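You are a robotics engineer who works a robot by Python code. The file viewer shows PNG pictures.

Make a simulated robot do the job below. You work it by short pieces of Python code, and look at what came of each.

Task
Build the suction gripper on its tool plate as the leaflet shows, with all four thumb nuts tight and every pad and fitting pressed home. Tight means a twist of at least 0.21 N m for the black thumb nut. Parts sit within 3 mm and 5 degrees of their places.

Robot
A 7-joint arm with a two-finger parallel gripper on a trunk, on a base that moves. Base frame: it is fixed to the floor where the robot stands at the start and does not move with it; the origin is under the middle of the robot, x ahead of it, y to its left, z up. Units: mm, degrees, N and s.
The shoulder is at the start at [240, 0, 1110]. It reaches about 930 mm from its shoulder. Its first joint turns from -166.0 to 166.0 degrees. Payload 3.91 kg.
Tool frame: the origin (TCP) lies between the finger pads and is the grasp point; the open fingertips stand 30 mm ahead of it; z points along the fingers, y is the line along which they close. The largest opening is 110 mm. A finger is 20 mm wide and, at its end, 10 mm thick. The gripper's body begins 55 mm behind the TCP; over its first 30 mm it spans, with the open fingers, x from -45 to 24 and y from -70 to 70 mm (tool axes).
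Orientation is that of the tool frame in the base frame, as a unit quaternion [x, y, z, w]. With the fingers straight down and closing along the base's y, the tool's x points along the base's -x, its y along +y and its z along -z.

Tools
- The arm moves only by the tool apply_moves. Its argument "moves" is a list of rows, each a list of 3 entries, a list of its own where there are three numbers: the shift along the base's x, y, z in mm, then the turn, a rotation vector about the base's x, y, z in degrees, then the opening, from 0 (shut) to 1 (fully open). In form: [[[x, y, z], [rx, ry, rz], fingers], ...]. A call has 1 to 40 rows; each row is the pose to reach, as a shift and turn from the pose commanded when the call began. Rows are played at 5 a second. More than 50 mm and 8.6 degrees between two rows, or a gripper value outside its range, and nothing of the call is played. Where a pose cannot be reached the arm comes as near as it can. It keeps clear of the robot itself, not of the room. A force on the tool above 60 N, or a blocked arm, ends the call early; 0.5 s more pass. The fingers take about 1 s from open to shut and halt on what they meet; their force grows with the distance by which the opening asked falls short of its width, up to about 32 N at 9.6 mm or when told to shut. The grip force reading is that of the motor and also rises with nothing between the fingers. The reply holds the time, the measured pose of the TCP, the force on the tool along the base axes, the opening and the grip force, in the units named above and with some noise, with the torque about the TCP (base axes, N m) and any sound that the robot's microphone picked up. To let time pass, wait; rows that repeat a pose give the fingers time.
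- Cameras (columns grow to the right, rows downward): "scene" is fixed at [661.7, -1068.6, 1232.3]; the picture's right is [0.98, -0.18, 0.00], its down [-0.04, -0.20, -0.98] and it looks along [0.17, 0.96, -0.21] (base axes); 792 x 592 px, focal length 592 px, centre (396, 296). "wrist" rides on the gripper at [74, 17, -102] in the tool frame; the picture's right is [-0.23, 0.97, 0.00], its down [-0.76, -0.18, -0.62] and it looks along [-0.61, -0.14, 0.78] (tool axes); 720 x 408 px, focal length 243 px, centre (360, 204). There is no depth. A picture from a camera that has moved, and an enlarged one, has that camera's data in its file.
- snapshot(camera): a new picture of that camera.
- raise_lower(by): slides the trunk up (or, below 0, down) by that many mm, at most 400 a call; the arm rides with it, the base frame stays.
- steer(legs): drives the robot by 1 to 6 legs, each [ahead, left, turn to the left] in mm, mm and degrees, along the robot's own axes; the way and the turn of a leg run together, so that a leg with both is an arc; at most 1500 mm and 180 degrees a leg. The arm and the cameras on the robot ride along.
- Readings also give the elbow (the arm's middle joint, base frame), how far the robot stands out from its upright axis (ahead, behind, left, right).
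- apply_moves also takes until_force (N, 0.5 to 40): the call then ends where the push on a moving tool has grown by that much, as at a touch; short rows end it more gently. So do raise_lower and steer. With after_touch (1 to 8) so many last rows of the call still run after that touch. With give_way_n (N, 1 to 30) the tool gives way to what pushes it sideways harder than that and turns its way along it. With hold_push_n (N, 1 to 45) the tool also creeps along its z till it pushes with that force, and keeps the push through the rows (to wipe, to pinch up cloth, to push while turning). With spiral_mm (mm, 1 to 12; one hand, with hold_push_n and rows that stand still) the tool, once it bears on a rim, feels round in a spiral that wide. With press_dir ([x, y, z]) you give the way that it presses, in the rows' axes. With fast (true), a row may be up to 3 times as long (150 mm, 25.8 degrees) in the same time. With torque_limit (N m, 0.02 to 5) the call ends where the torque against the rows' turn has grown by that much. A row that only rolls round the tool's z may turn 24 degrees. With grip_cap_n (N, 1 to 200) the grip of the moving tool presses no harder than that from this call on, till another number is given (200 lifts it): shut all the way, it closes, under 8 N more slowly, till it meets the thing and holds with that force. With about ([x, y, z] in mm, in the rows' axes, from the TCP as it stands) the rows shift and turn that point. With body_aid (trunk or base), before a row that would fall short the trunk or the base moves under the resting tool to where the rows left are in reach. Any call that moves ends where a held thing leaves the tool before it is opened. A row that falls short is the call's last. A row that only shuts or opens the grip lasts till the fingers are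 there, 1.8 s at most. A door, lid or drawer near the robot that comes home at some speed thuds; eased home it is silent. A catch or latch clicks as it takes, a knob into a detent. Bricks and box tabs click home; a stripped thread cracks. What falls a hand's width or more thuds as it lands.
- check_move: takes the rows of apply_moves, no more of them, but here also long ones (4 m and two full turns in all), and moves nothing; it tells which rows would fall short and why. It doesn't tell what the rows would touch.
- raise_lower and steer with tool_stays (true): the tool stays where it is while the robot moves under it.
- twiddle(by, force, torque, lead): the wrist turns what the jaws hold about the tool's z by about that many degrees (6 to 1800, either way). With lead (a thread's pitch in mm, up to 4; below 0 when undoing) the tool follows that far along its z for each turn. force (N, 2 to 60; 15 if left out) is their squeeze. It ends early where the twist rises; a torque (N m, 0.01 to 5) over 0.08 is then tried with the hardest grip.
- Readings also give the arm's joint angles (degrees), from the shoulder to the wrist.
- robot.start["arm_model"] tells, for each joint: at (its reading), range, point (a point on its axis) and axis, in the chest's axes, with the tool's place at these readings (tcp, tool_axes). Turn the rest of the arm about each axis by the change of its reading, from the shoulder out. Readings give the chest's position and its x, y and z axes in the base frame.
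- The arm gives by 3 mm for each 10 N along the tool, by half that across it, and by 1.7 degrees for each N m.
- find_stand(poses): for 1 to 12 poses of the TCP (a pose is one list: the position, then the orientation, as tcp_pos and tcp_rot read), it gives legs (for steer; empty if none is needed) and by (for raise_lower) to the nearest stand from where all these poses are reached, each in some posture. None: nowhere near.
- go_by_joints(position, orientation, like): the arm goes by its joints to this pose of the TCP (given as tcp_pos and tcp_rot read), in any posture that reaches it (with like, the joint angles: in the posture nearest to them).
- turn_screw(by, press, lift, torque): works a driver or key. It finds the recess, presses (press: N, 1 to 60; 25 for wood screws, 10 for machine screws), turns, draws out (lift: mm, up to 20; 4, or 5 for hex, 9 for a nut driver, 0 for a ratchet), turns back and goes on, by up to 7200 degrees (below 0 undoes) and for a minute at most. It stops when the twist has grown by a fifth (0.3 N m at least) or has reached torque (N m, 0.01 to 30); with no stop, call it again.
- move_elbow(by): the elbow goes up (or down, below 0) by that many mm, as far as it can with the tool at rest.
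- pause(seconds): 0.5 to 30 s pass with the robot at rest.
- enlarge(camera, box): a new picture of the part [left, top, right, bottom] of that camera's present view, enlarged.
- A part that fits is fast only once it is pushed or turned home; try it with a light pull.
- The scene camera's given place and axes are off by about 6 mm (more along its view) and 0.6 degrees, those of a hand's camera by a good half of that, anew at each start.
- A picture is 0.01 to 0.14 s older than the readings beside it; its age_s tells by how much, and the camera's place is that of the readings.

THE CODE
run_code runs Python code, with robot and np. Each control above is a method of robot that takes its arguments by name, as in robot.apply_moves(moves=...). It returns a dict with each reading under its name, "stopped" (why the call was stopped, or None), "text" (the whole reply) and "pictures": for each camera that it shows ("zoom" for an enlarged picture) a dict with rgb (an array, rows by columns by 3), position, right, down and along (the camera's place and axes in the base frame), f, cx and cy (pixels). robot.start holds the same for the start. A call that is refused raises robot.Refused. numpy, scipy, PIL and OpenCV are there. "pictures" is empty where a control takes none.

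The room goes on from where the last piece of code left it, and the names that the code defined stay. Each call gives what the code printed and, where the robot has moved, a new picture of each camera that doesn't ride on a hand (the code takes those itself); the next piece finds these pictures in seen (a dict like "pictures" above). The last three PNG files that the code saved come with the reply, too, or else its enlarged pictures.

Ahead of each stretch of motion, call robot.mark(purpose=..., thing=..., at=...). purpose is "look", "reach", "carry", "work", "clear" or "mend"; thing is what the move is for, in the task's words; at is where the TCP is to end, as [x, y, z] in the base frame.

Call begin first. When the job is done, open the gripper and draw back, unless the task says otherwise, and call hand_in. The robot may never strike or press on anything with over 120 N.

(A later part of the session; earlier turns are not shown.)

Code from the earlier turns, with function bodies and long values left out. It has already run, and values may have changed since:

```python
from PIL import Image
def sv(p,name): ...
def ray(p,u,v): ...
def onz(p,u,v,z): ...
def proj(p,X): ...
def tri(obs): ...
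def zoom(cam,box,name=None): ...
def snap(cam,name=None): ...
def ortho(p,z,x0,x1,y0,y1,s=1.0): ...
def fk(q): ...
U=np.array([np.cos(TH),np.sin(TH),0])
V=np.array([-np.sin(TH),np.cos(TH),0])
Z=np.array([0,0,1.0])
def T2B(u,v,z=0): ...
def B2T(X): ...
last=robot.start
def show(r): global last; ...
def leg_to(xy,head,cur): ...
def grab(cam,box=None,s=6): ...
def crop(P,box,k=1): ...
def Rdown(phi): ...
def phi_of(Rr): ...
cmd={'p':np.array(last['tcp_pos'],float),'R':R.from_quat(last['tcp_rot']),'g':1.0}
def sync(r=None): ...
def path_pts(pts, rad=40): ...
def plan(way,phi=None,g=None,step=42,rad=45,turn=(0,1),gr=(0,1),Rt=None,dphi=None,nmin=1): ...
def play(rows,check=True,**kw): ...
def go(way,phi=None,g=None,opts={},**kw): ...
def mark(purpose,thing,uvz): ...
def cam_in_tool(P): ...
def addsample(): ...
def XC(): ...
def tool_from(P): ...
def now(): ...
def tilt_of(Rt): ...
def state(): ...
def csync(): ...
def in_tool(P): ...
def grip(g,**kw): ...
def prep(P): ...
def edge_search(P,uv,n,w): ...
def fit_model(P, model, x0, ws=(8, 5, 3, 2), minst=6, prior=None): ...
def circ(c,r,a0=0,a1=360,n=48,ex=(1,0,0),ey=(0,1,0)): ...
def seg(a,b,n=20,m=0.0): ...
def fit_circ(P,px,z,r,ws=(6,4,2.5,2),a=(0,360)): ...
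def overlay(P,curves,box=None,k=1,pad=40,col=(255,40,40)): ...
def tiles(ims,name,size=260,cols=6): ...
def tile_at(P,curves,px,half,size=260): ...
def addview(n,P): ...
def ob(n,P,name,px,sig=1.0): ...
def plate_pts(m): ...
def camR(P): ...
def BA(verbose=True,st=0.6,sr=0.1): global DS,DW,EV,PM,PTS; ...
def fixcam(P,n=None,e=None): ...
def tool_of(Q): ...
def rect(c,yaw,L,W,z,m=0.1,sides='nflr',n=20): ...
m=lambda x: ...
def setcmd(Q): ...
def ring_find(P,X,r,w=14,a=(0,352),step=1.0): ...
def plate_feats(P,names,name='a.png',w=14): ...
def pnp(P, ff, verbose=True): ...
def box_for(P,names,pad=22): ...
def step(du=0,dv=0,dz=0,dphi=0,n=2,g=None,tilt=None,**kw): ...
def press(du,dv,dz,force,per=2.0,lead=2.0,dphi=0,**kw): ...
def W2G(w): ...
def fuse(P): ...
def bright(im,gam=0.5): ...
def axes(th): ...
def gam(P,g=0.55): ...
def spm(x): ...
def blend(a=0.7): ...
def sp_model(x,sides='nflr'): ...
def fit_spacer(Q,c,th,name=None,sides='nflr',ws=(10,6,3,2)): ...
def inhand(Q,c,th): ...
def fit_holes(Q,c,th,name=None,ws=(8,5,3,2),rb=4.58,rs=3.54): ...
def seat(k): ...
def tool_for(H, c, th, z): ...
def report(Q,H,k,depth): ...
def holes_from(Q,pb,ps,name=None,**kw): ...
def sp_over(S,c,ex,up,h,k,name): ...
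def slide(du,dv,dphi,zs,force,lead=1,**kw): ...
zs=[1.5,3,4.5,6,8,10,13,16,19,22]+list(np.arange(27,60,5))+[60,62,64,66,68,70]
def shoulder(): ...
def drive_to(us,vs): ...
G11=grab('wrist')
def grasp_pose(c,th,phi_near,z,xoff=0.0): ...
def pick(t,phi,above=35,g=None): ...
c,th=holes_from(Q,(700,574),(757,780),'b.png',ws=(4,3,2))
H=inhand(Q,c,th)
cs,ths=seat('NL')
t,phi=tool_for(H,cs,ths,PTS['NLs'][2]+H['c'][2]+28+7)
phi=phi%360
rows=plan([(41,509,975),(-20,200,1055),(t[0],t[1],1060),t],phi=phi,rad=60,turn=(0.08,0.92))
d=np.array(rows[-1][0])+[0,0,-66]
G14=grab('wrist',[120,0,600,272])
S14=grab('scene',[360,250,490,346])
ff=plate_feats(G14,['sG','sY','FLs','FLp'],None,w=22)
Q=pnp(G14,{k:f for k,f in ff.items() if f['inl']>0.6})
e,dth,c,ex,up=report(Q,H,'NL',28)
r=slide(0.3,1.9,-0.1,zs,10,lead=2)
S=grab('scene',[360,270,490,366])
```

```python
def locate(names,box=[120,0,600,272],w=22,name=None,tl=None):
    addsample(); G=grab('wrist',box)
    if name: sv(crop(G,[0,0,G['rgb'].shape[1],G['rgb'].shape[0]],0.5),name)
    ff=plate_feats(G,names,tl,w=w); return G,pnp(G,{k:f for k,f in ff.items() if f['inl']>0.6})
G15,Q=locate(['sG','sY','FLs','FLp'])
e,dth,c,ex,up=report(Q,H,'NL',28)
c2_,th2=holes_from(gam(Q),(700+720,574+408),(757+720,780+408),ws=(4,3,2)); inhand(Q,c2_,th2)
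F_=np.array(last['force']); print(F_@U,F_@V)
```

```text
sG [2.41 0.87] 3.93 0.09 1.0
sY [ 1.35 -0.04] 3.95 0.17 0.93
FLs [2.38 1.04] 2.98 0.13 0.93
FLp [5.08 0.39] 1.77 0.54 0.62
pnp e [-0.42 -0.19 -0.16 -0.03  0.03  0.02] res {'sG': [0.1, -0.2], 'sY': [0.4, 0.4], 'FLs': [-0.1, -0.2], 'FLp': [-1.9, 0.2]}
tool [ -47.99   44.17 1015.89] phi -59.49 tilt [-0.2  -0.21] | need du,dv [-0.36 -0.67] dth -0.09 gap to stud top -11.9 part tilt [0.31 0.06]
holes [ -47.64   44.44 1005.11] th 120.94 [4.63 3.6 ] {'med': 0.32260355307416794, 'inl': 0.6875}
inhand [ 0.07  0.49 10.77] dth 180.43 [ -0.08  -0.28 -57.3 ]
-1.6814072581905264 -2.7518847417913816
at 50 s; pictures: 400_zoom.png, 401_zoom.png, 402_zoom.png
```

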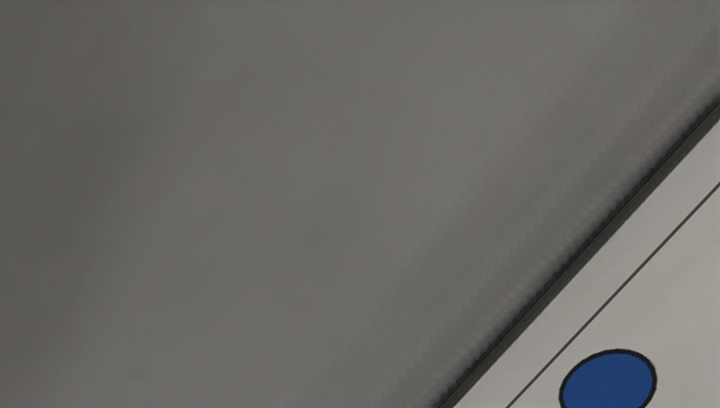

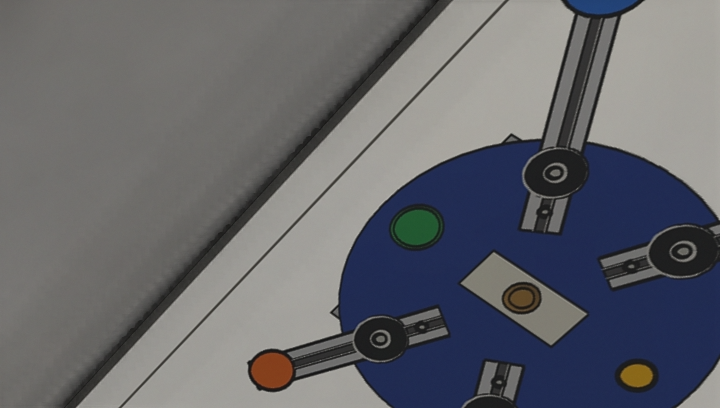

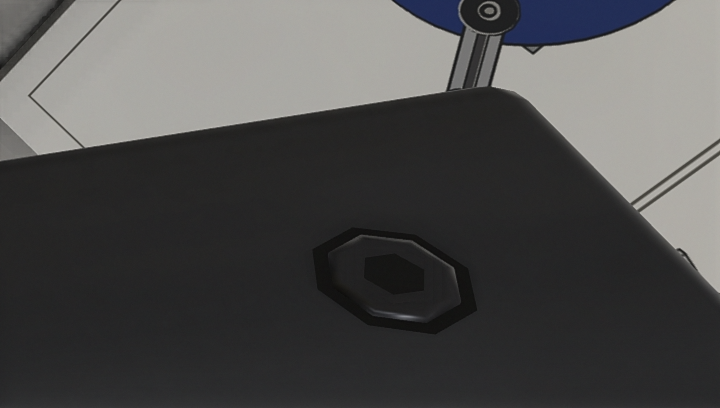

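```python
zs2=[0,1,2.5,4.5,7,11,16,21,26,31,36,40,43,45,47,49,51]
r=slide(-0.7,-1.15,-0.1,zs2,10,lead=1); state()
S=grab('scene',[360,270,490,366]); sv(crop(S,[100,100,600,500],2.0),'b.png')
```

```text
t 52.0 stop stopped in row 6: the force on the tool changed by as much as was asked; the commanded pose now lies on the row's line, as far along as the tool got tcp [ 875.4   44.9 1016.9] uvz [ -47.95   43.49 1016.9 ] F [0.0, 0.7, -0.1] T [0.0, -0.03, 0.02] w 19.4 gf 32.4 q [-96.3, 110.8, 87.3, 138.8, 74.0, 76.3, -161.1]

 est uvz [ -46.85   42.72 1016.44] phi -59.44 tilt [0.05 0.06]
at 52 s; pictures: scene, b.png
```

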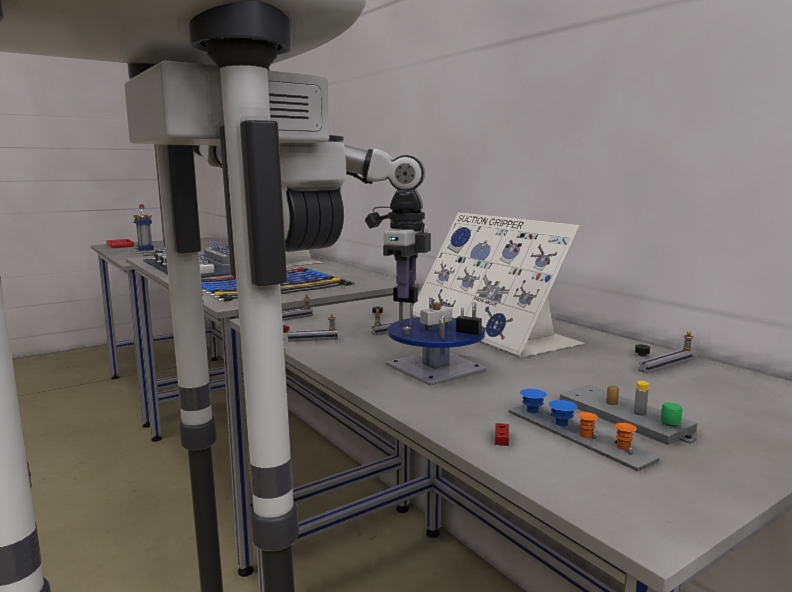

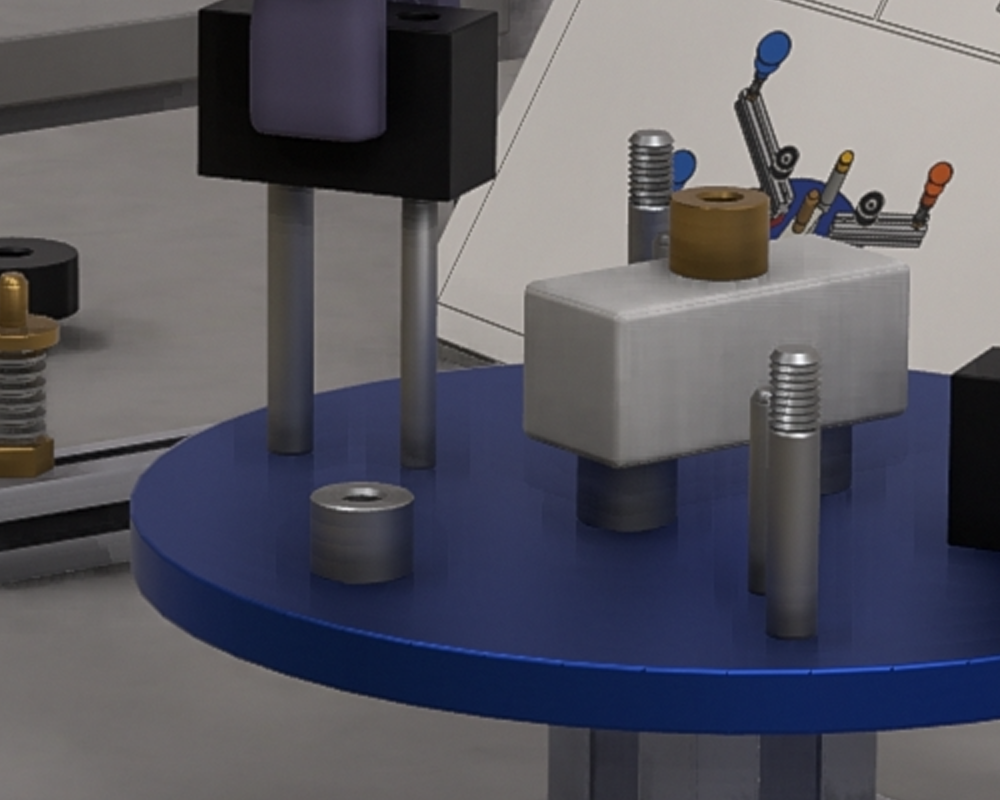

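```python
G16,Q=locate(['sG','sY','FLs','FLp'])
e,dth,c,ex,up=report(Q,H,'NL',28)
c2_,th2=holes_from(gam(Q),(700+720,574+408),(757+720,780+408),ws=(4,3,2)); inhand(Q,c2_,th2)
for nm,sg in (('s',1),('p',-1)): print(nm,B2T(PTS['NL'+nm])-B2T(c2_+sg*11.5*axes(th2)[0]))
S16=grab('scene',[360,250,490,346]); sp_over(S16,c2_,axes(th2)[0],Z,27,'NL','b.png')
Image.fromarray(overlay(gam(Q,0.45),[circ(PTS['NLs'],3),circ(PTS['NLs0'],4),circ(PTS['NLp0'],3),circ(PTS['NLp'],3)],box=[1150,550,1750,1350],k=1.5)).save('a.png')
```

```text
sG [10.22  9.62] 3.94 0.06 1.0
sY [6.59 8.12] 3.96 0.19 0.96
FLs [ 7.1  12.81] 2.99 0.11 0.93
FLp [10.2  10.67] 1.78 0.57 0.6
pnp e [-0.79 -1.25 -0.86  0.02 -0.12 -0.02] res {'sG': [-0.1, 0.2], 'sY': [-0.5, 0.1], 'FLs': [0.4, -0.3]}
tool [ -48.37   43.92 1016.34] phi -59.50 tilt [-0.06  0.04] | need du,dv [-0.07 -0.58] dth -0.08 gap to stud top -11.5 part tilt [ 0.17 -0.19]
holes [ -47.95   44.21 1005.56] th 120.99 [4.63 3.6 ] {'med': 0.3643273711099426, 'inl': 0.6875}
inhand [ 0.03  0.51 10.78] dth 180.49 [  0.06  -0.04 -57.3 ]
s [ -0.21  -0.58 -16.48]
p [ -0.29  -0.67 -28.5 ]
at 52 s; pictures: b.png, a.png
```

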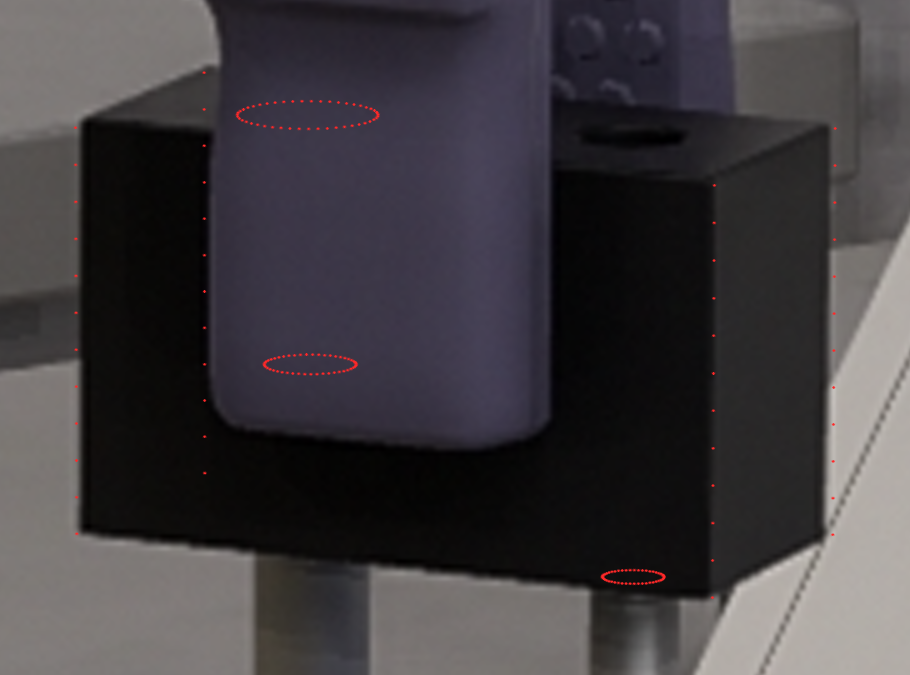

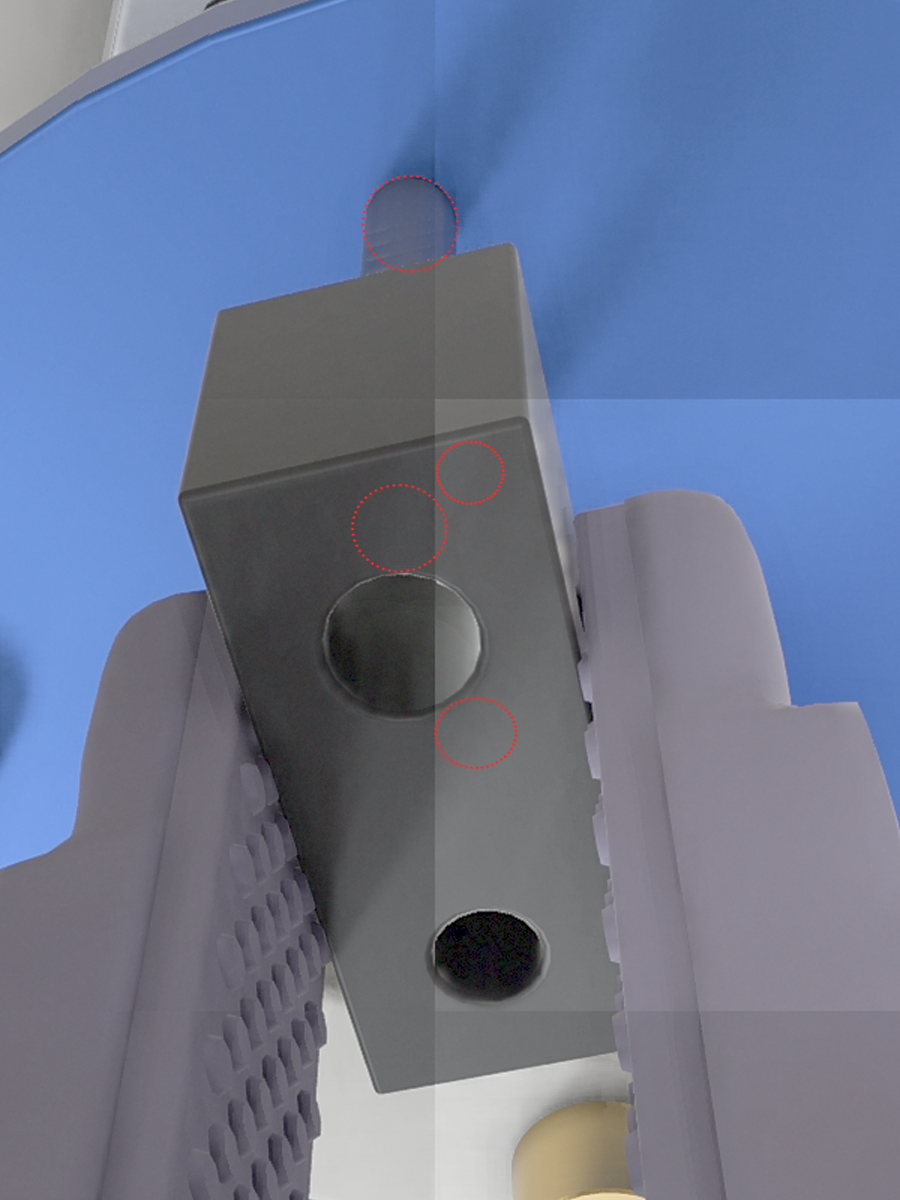

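```python
r=slide(-0.35,-0.85,-0.15,zs2,10,lead=1); state()
S=grab('scene',[360,270,490,366]); sv(crop(S,[100,100,600,500],2.0),'b.png')
```

```text
t 56.2 stop stopped in row 17: the force on the tool changed by as much as was asked; the commanded pose now lies on the row's line, as far along as the tool got tcp [874.1  44.5 970.5] uvz [-49.3   43.66 970.5 ] F [0.3, 0.9, -0.6] T [0.04, 0.03, -0.02] w 19.4 gf 31.5 q [-94.0, 108.5, 95.6, 139.8, 81.8, 72.5, -163.7]

 est uvz [-48.32  43.53 970.91] phi -59.53 tilt [-0.03  0.08]
at 56 s; pictures: scene, b.png
```

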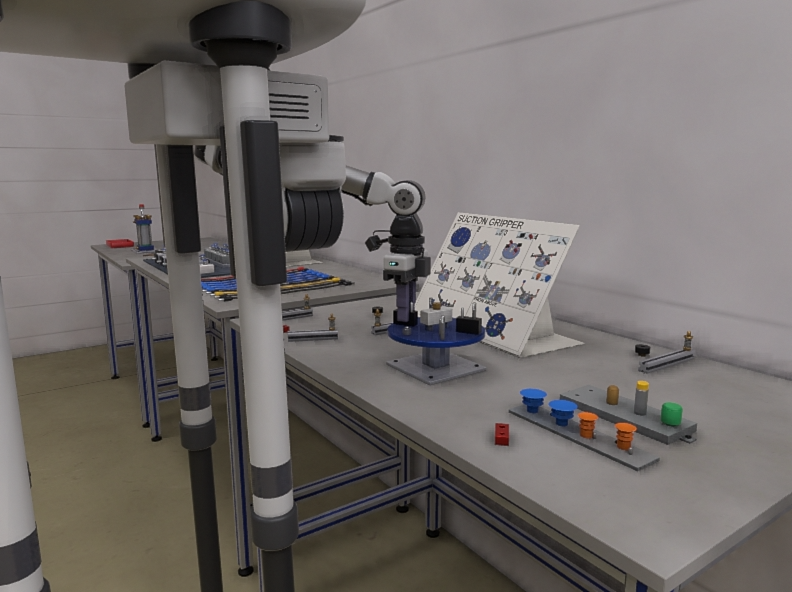

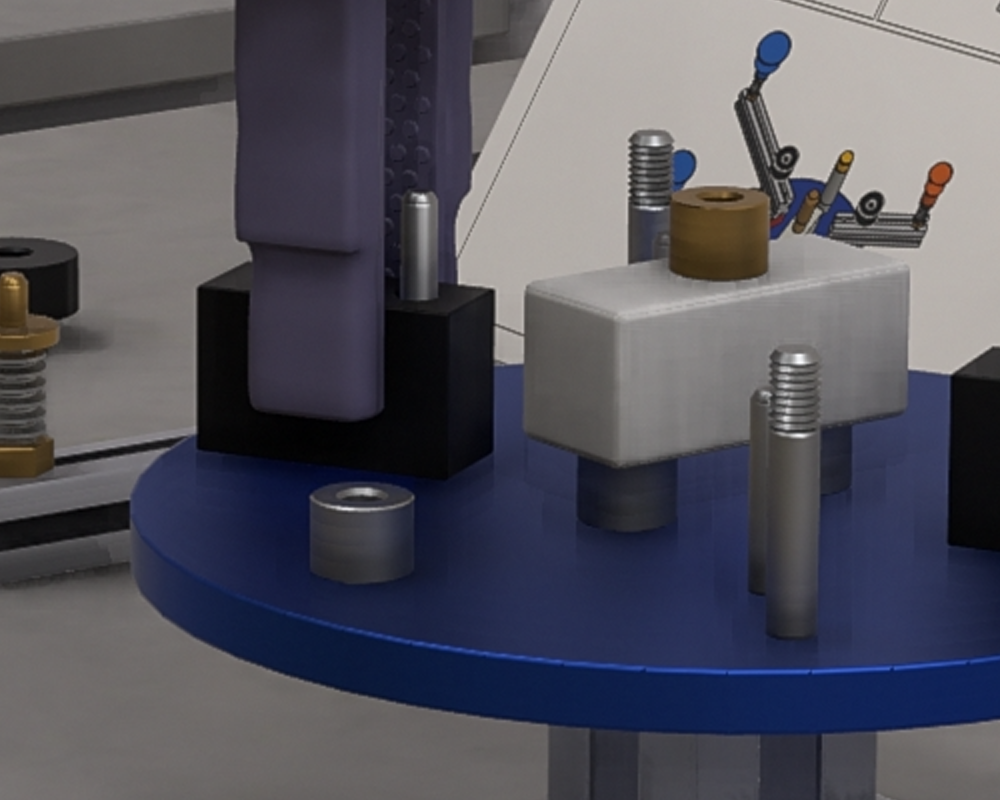

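```python
def soften(rows,tail=(9,5,2.5,1)):
    # ease into the last pose along the last direction
    P=np.array([r_[0] for r_ in rows]); end=P[-1]; d=np.linalg.norm(P-end,axis=1)
    i=len(P)-1
    while i>0 and d[i-1]<tail[0]+8: i-=1
    prev=P[i-1] if i>0 else np.zeros(3); u_=(prev-end)/np.linalg.norm(prev-end)
    if u_[2]>0.9: u_=np.array([0,0,1.])
    out=rows[:i]
    L=np.linalg.norm(prev-end)
    tl=([L/2] if L-tail[0]>22 else [])+list(tail)+[0]
    for t_ in tl: out.append([[round(float(x),2) for x in end+u_*t_],rows[-1][1],rows[-1][2]])
    return out
def gos(way,phi=None,g=None,tail=(9,5,2.5,1),**kw): 
    rows=soften(plan(way,phi,g,**kw),tail); print(len(rows),'rows'); return play(rows)
mark('clear','black spacer',(-48.5,43.5,1030))
r=grip(W2G(38)); blend(0.6)
mark('reach','red spacer',(-167,396,885))
r=gos([(-48.5,43.5,1050),(-130,250,1020),(-166,396,975),(-166,396,945)],phi=185.5,rad=60,turn=(0.15,0.93),tail=(6,2)); addsample(); state()
G17=grab('wrist'); sv(crop(G17,[0,0,4320,1632],1/3),'a.png')
```

```text
t 57.3 stop None tcp [874.2  44.6 970.5] uvz [-49.17  43.71 970.5 ] F [-0.3, -0.2, 0.4] T [0.0, 0.0, -0.02] w 38.2 gf 0.1 q [-94.0, 108.5, 95.6, 139.7, 81.8, 72.4, -163.7]
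22 rows
CHECK: would fall short: row 12, 15, 16, 17, 18, 19, 20, 21, 22 (row 12: the arm would meet the robot's body; short by 24.0 mm and 7.0 degrees; another posture of the arm reaches the last pose; with body_aid the robot looks for a place from which the rows are in reach)
 est uvz [-48.2   43.69 970.88] phi -59.53 tilt [-0.03  0.08]
at 57 s; pictures: scene, a.png
```

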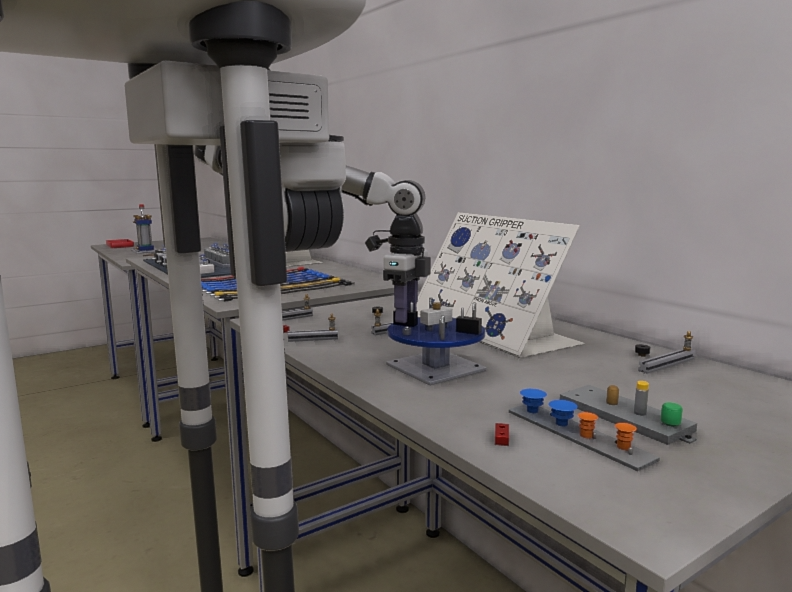

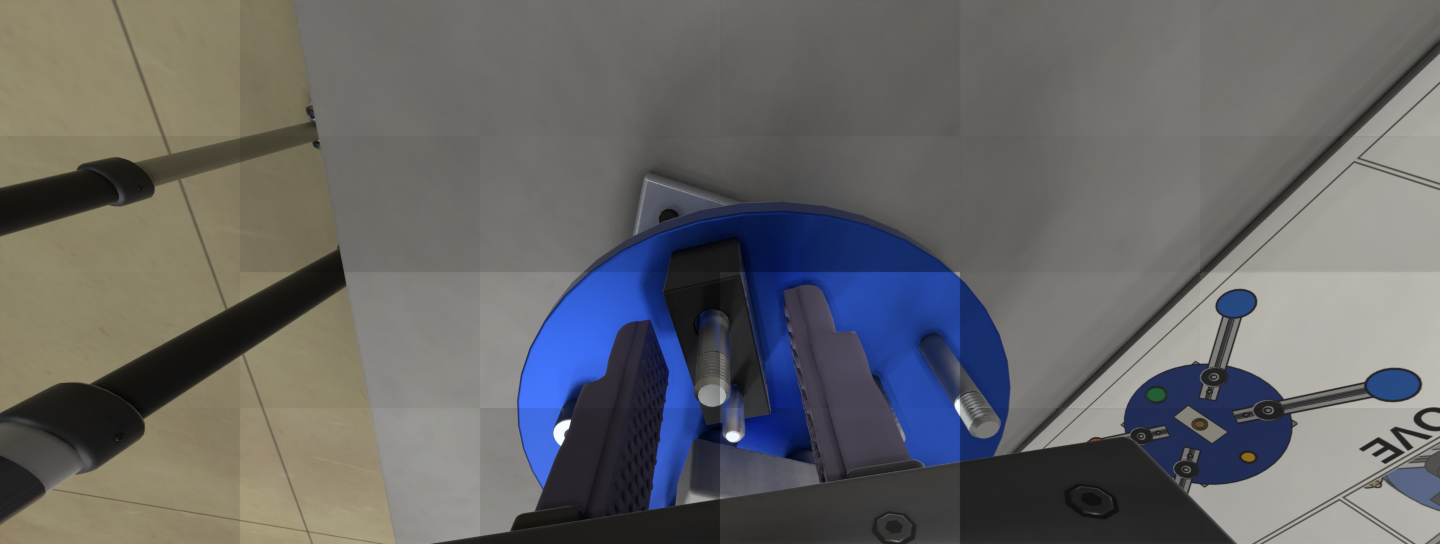

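```python
cr=(PTS['redS']+PTS['redB'])/2; d=PTS['redB']-PTS['redS']; thr=np.degrees(np.arctan2(d@V,d@U)); t,phi=grasp_pose(cr,thr,225,884.5); print(t,phi)
mark('reach','red spacer',t)
r=gos([(-48.5,43.5,1050),(-20,-100,1045),(-55,-235,1010),(t[0],t[1],965),(t[0],t[1],930)],phi=phi,rad=60,turn=(0.12,0.75),tail=(6,2)); addsample(); state()
G17=grab('wrist',[240,0,480,272]); sv(G17,'a.png')
```

```text
[-127.43 -308.34  884.5 ] 225.46054500851932
18 rows
t 61.4 stop None tcp [ 946.3 -309.9  929.7] uvz [-129.34 -309.06  929.7 ] F [-0.3, -0.4, 0.3] T [0.0, 0.03, 0.0] w 38.2 gf 0.1 q [-21.0, 103.9, 102.0, 141.9, 90.6, 72.0, -164.4]
 meas-cmd [-1.44 -1.44 -0.3 ] [ 0.25  0.04 -0.28]
 est uvz [-127.21 -309.9   930.16] phi -134.85 tilt [0.15 0.22]
at 61 s; pictures: scene, a.png
```

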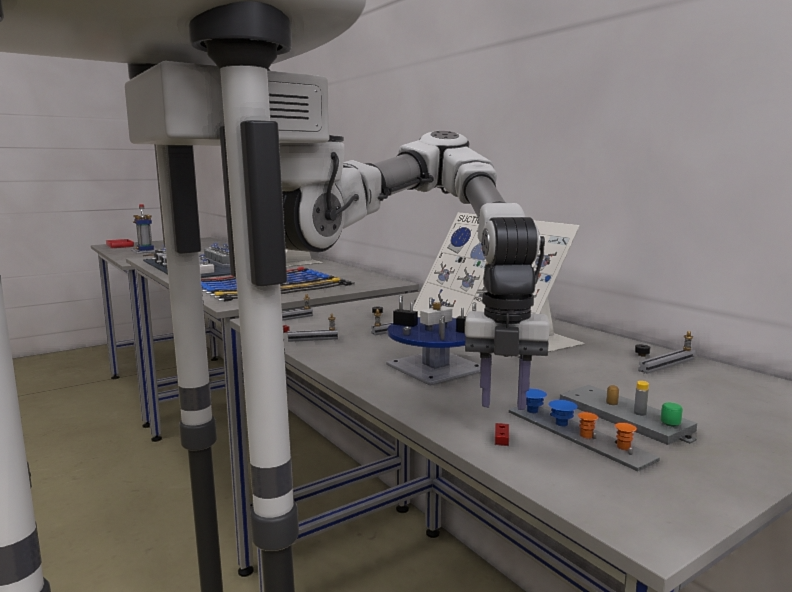

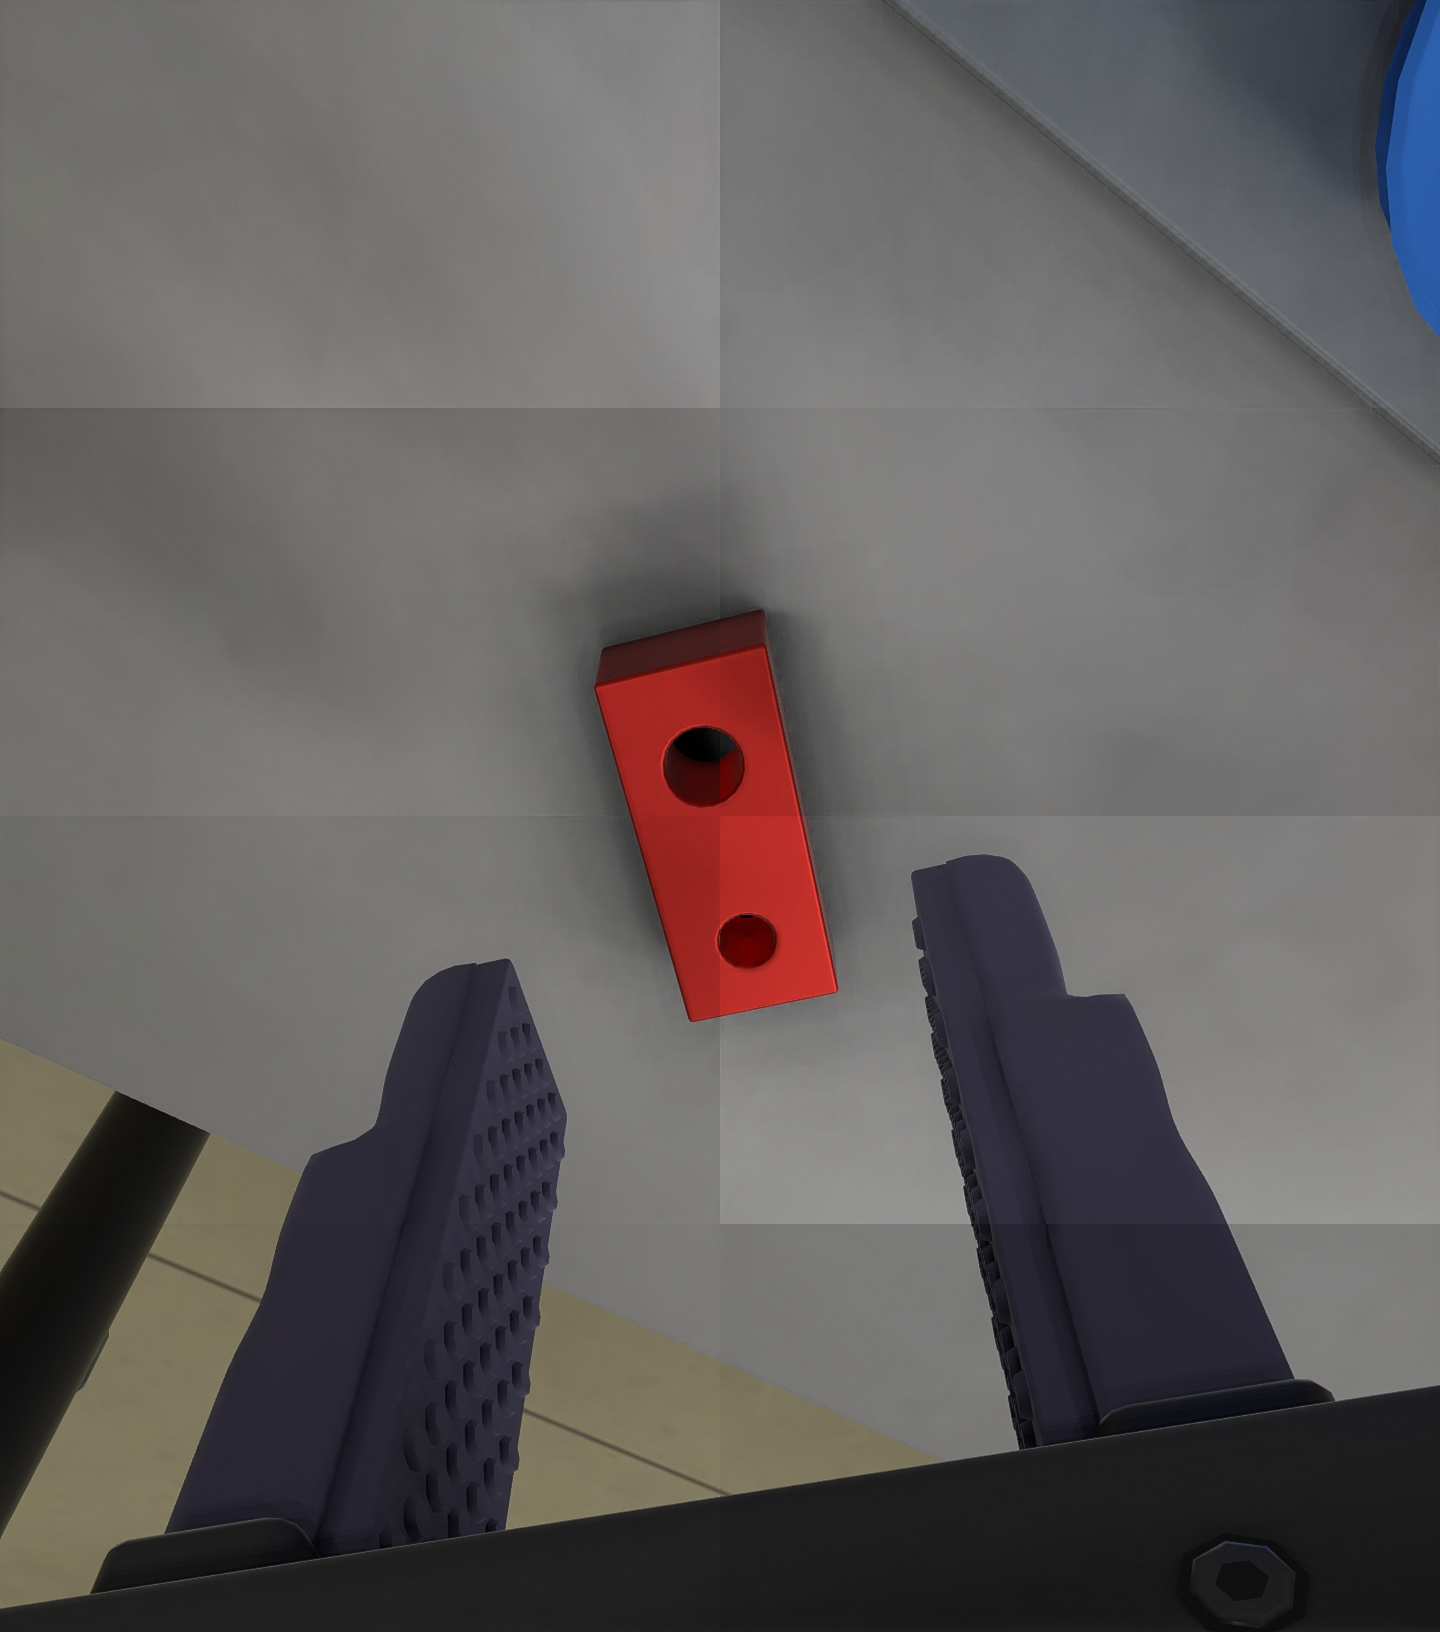

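```python
Q=fuse(G17); c,th=holes_from(Q,(704,766),(747,941),ws=(4,3,2)); t,phi=grasp_pose(c,th,225,884.8); print(t,phi)
def pick(t,phi,g=None,cap=None):
    blend(0.5)
    r=gos([(t[0],t[1],min(t[2]+30,B2T(cmd['p'])[2]-8)),t],phi=phi,step=30,g=g,tail=(7,2))
    if r is None: return None
    addsample(); r=grip(0) if cap is None else grip(0,grip_cap_n=cap); state()
    return grab('wrist',[240,68,480,272])
G18=pick(t,phi); sv(crop(G18,[300,200,1140,1100],1),'a.png')
Q=fuse(G18); print(proj(Q,c+11.5*axes(th)[0]),proj(Q,c-11.5*axes(th)[0]))
```

```text
holes [-129.01 -310.47  865.39] th 45.50 [4.77 3.8 ] {'med': 0.26965288448016356, 'inl': 0.9479166666666666}
[-128.52 -309.55  884.8 ] 225.49867203846944
4 rows
t 62.5 stop None tcp [ 947.5 -309.2  885. ] uvz [-127.96 -308.91  885.  ] F [-0.4, -0.4, -0.3] T [0.02, -0.02, 0.01] w 38.2 gf 0.1 q [-18.7, 100.2, 109.9, 140.4, 98.9, 69.8, -166.4]
 meas-cmd [0.26 0.81 0.2 ] [ 0.25  0.04 -0.32]
t 63.3 stop None tcp [ 947.4 -309.3  885.1] uvz [-128.09 -308.96  885.1 ] F [0.4, 0.3, 0.3] T [0.01, 0.0, -0.01] w 19.3 gf 32.0 q [-18.7, 100.2, 109.9, 140.4, 98.9, 69.8, -166.4]
 est uvz [-127.23 -309.18  883.57] phi -134.74 tilt [0.13 0.18]
[697.63 551.54] [751.77 749.44]
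at 63 s; pictures: scene, a.png
```

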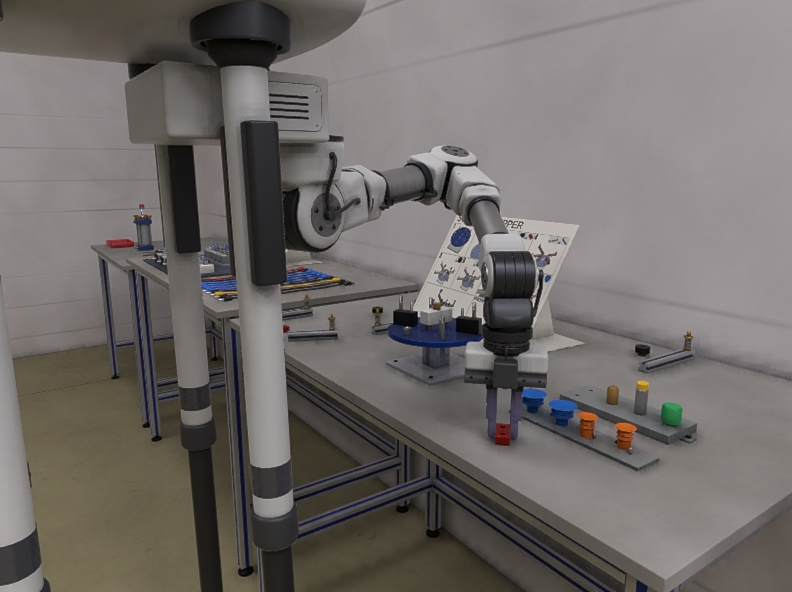

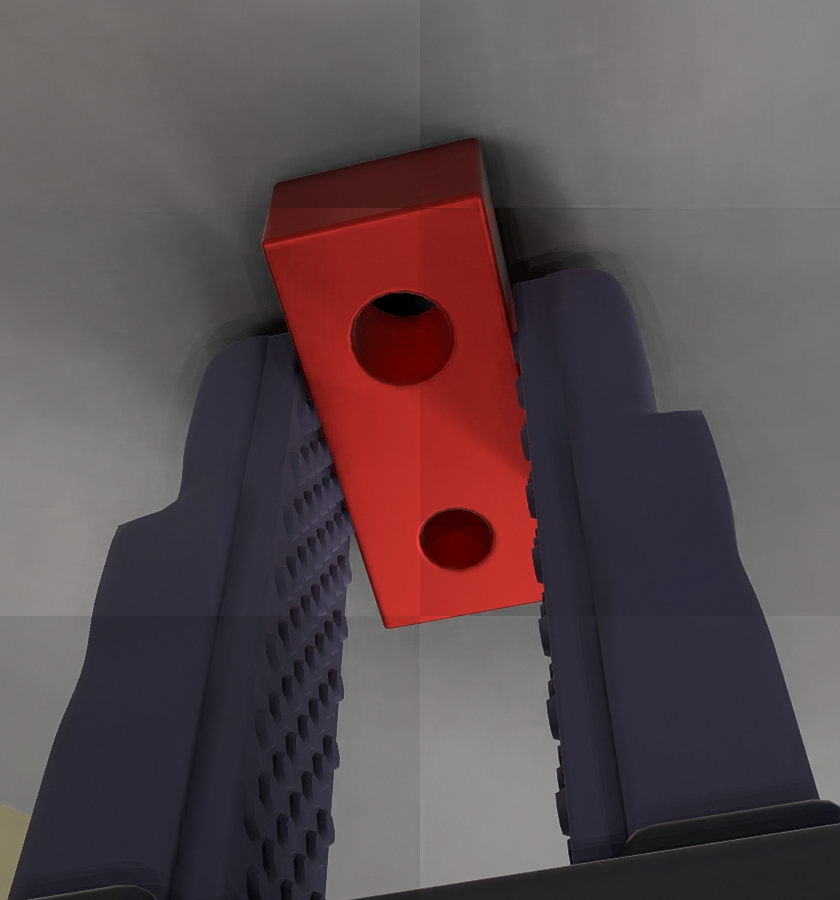

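```python
c,th=holes_from(Q,(702,539),(757,739),ws=(4,3,2),rb=4.8,rs=3.8); H=inhand(Q,c,th)
cs,ths=seat('FL'); t,phi=tool_for(H,cs,ths,PTS['FLs'][2]+H['c'][2]+13+7); print(t,phi)
blend(0.5); mark('carry','red spacer',(t[0],t[1],964))
r=gos([(-128,-309,960),(-55,-235,1035),(-10,-90,1045),(t[0],t[1],1048),t],phi=phi,rad=60,turn=(0.2,0.8)); print(r['elbow'])
pc=cmd['p'].copy()
G19,Q=locate(['sG','sY','NLs','NLp','FRs','NRs'],name='a.png')
e,dth,c,ex,up=report(Q,H,'FL',13); print('meas-cmd',B2T(cmd['p'])-B2T(pc))
S=grab('scene',[380,250,510,346]); sp_over(S,c,ex,up,13,'FL','b.png')
```

```text
holes [-127.97 -310.37  864.96] th 45.84 [4.76 3.83] {'med': 0.29586486070075063, 'inl': 0.8645833333333334}
inhand [-1.22  0.71 19.37] dth 180.59 [  0.22  -0.04 -57.3 ]
[  15.32   45.75 1014.48] 240.1008095985522
18 rows
t 67.1 stop None tcp [ 934.2   72.3 1014.5] uvz [  16.91   44.26 1014.5 ] F [-0.4, -0.6, -0.2] T [-0.04, -0.01, 0.0] w 19.3 gf 31.8 q [-85.9, 100.9, 86.4, 128.2, 79.1, 86.1, -102.1]
 meas-cmd [ 2.07 -0.7   0.02] [-0.17 -0.15  0.01]
[575.4, 149.1, 1237.1]
sG [-5.92 -3.88] 4.0 0.71 0.13
sY [13.03  3.9 ] 3.97 0.07 1.0
NLs [10.92  5.77] 2.98 0.26 0.8
NLp [12. 16.] 1.75 9 0.0
FRs [-22.83  25.28] 3.0 0.53 0.09
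NRs out
pnp e [-1.37 -0.59  0.58  0.01 -0.03  0.  ] res {'sY': [-0.1, 0.0], 'NLs': [0.0, -0.1]}
tool [  15.85   45.51 1014.04] phi -119.92 tilt [-0.12 -0.13] | need du,dv [-0.44  0.36] dth 0.02 gap to stud top 6.6 part tilt [0.2  0.33]
meas-cmd [ 0.53 -0.25 -0.44]
at 67 s; pictures: scene, a.png, b.png
```

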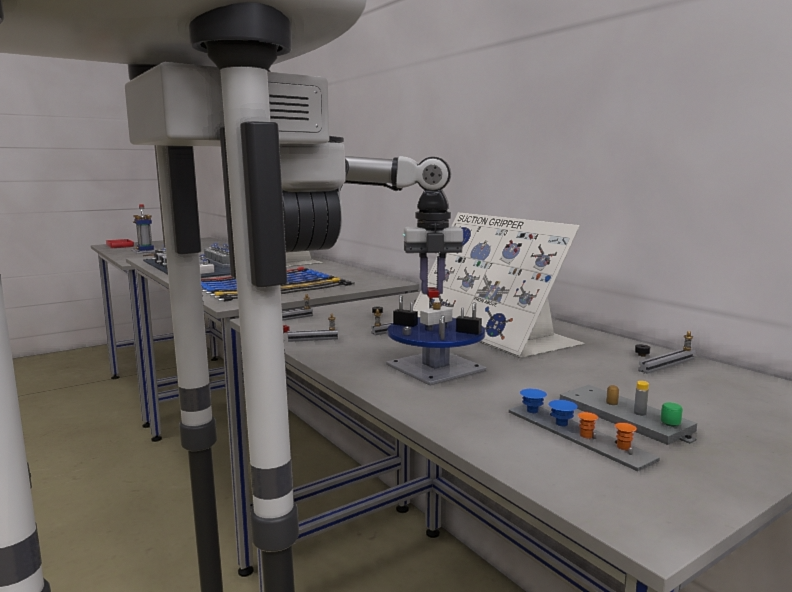

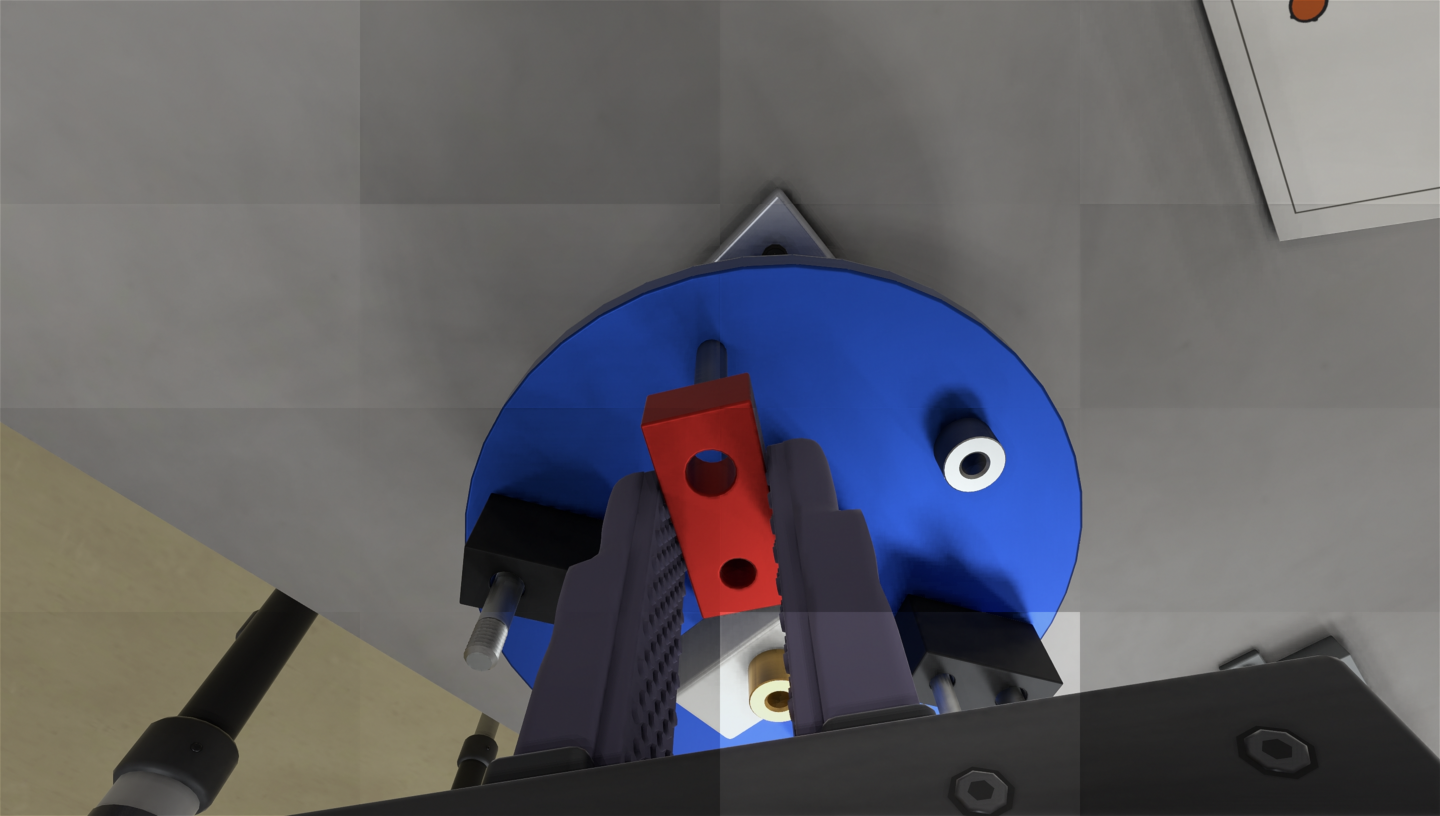

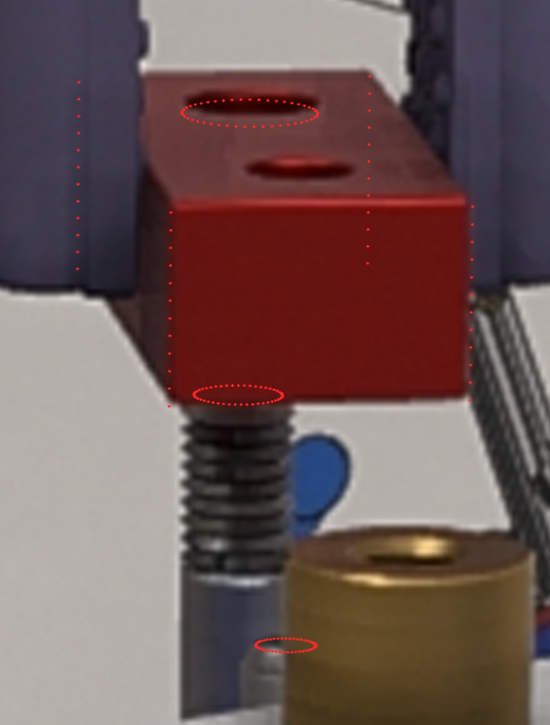

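```python
zs3=[1.5,3,4.5,6,8,10,13,16,18,20,23,27,32,37,42,46,49,51,53,55,57]
r=slide(-0.55,0.15,0,zs3,10,lead=1); state()
S=grab('scene',[380,270,510,366]); sv(crop(S,[0,100,600,500],2.0),'b.png')
```

```text
t 71.8 stop stopped in row 21: the force on the tool changed by as much as was asked; the commanded pose now lies on the row's line, as far along as the tool got tcp [932.4  72.3 964.9] uvz [ 15.27  45.   964.9 ] F [0.0, -0.8, 0.1] T [-0.03, -0.01, -0.07] w 19.3 gf 32.3 q [-85.3, 97.0, 93.1, 129.0, 86.3, 83.2, -103.1]

 est uvz [ 13.24  44.78 965.23] phi -119.99 tilt [-0.14 -0.08]
at 72 s; pictures: scene, b.png
```

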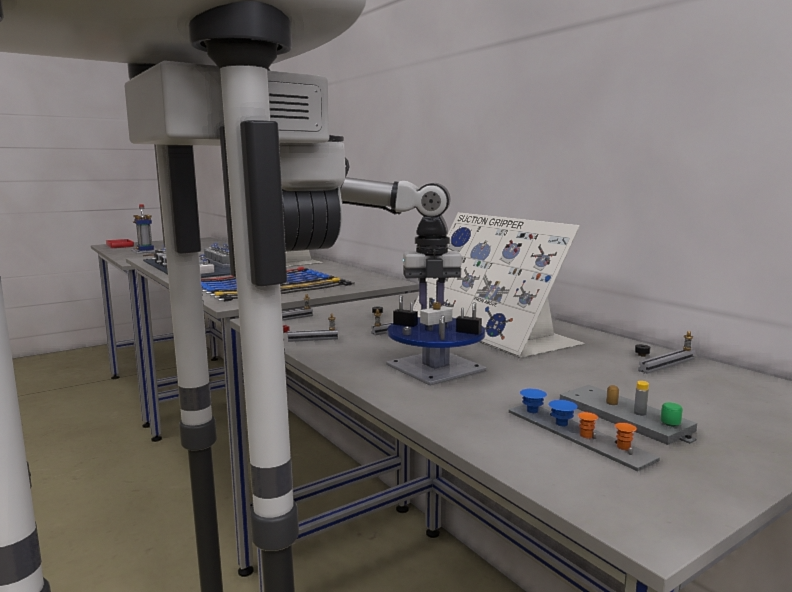

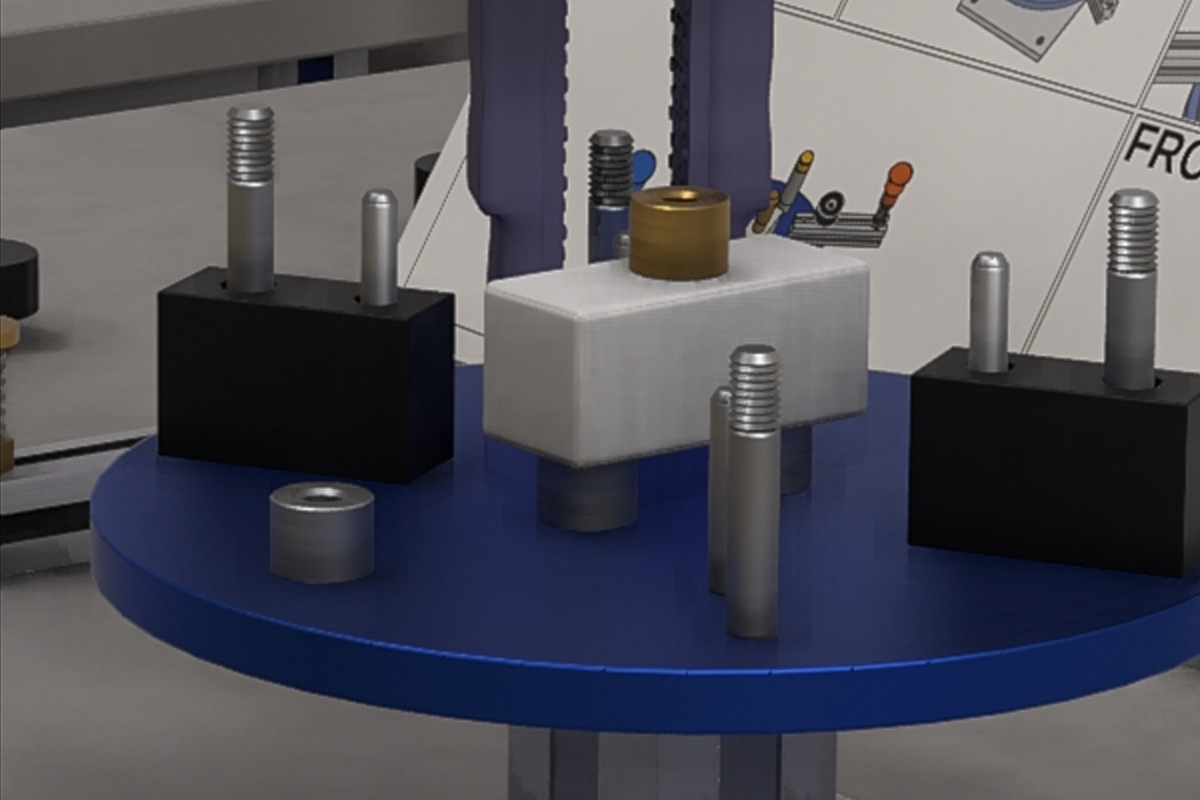

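```python
g14=crop(fuse(G14),[0,0,2880,1632],0.5)
print('flange',B2T(onz(g14,180,178,10)),'edge',B2T(onz(g14,228,20,852)),B2T(onz(g14,298,800,852)))
print('centre',B2T(np.r_[last['robot x, y, heading'][:2],0]),last['stands out'])
print('leg',[B2T(onz(g14,225,350,z)) for z in (500,600,700)])
s=snap('scene'); s=fixcam(dict(s,cam='scene'))
g11=crop(fuse(G11),[0,0,4320,1632],1/3)
print([B2T(onz(g11,1190,388,z)) for z in (700,800,900)],[B2T(onz(g11,1160,290,z)) for z in (500,600)])
for z in (700,800,900): print(z,B2T(onz(s,277,535,z)),B2T(onz(s,199,435,z)))
```

```text
flange [-718.44 -254.32   10.  ] edge [-214.15   68.97  852.  ] [-210.42 -328.94  852.  ]
centre [-576.3   -90.02    0.  ] [666.0, 340.0, 425.0, 340.0]
leg [array([-417.21, -224.96,  500.  ]), array([-362.68, -172.05,  600.  ]), array([-308.14, -119.13,  700.  ])]
[array([-587.78,  102.04,  700.  ]), array([-453.04,   68.38,  800.  ]), array([-318.3 ,   34.71,  900.  ])] [array([-668.98,   50.62,  500.  ]), array([-563.63,   35.49,  600.  ])]
700 [-403.74 -127.67  700.  ] [-400.61  278.68  700.  ]
800 [-458.82 -267.9   800.  ] [-456.28   62.38  800.  ]
900 [-513.91 -408.13  900.  ] [-511.95 -153.92  900.  ]
at 72 s; pictures: none, as the robot has not moved
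```

```python
def drive_to(us,vs,head=0.0):
    h=24.3+head; hv=np.array([np.cos(np.radians(h)),np.sin(np.radians(h)),0]); ctr=T2B(us,vs)-240*hv
    ax=np.array(last['chest axes']); cur=np.array(last['chest position'])-140*ax[0]; ch=np.degrees(np.arctan2(ax[0][1],ax[0][0]))
    lg=leg_to(ctr,h,[cur[0],cur[1],ch]); 
    if abs(lg[2])<1: lg[2]=0.0
    r=robot.steer(legs=[lg]); show(r); sync(); blend(0.5); print('leg',np.round(lg,1),'shoulder',shoulder(),r['robot x, y, heading']); return r
mark('clear','red spacer',(15,45,1030))
r=grip(W2G(38)); blend(0.5)
r=go([(15,45,1035)],step=35)
mark('reach','red spacer',(-167,396,885))
drive_to(-370,10,20); addsample(); state()
G20=grab('wrist'); sv(crop(G20,[0,0,4320,1632],1/3),'a.png')
```

```text
t 72.6 stop None tcp [931.2  71.2 965.8] uvz [ 13.73  44.49 965.8 ] F [0.2, -0.3, 0.1] T [0.02, 0.04, 0.0] w 38.4 gf 0.1 q [-85.3, 97.1, 93.0, 129.1, 86.2, 83.2, -103.1]
t 73.5 stop None tcp [ 933.4   74.3 1034.7] uvz [  17.01   46.41 1034.7 ] F [-0.5, 0.2, 0.3] T [-0.01, -0.02, 0.0] w 38.4 gf 0.1 q [-86.3, 101.8, 83.6, 127.7, 76.7, 87.7, -101.6]
 meas-cmd [ 1.25  2.12 -0.3 ] [ 0.12 -0.02 -0.01]
t 74.8 stop None tcp [ 749.7  221.9 1035.1] uvz [ -89.68  256.53 1035.1 ] F [-0.1, 0.8, 0.1] T [-0.01, -0.06, 0.0] w 38.4 gf 0.1 q [-86.3, 101.8, 83.6, 127.7, 76.6, 87.7, -101.5]
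leg [-19.5  23.4  19.6] shoulder [-371.43   12.15 1169.62] [421.5, -283.8, 44.3]
 est uvz [ -87.93  255.97 1033.96] phi -100.17 tilt [ 0.06 -0.34]
at 75 s; pictures: scene, a.png
```

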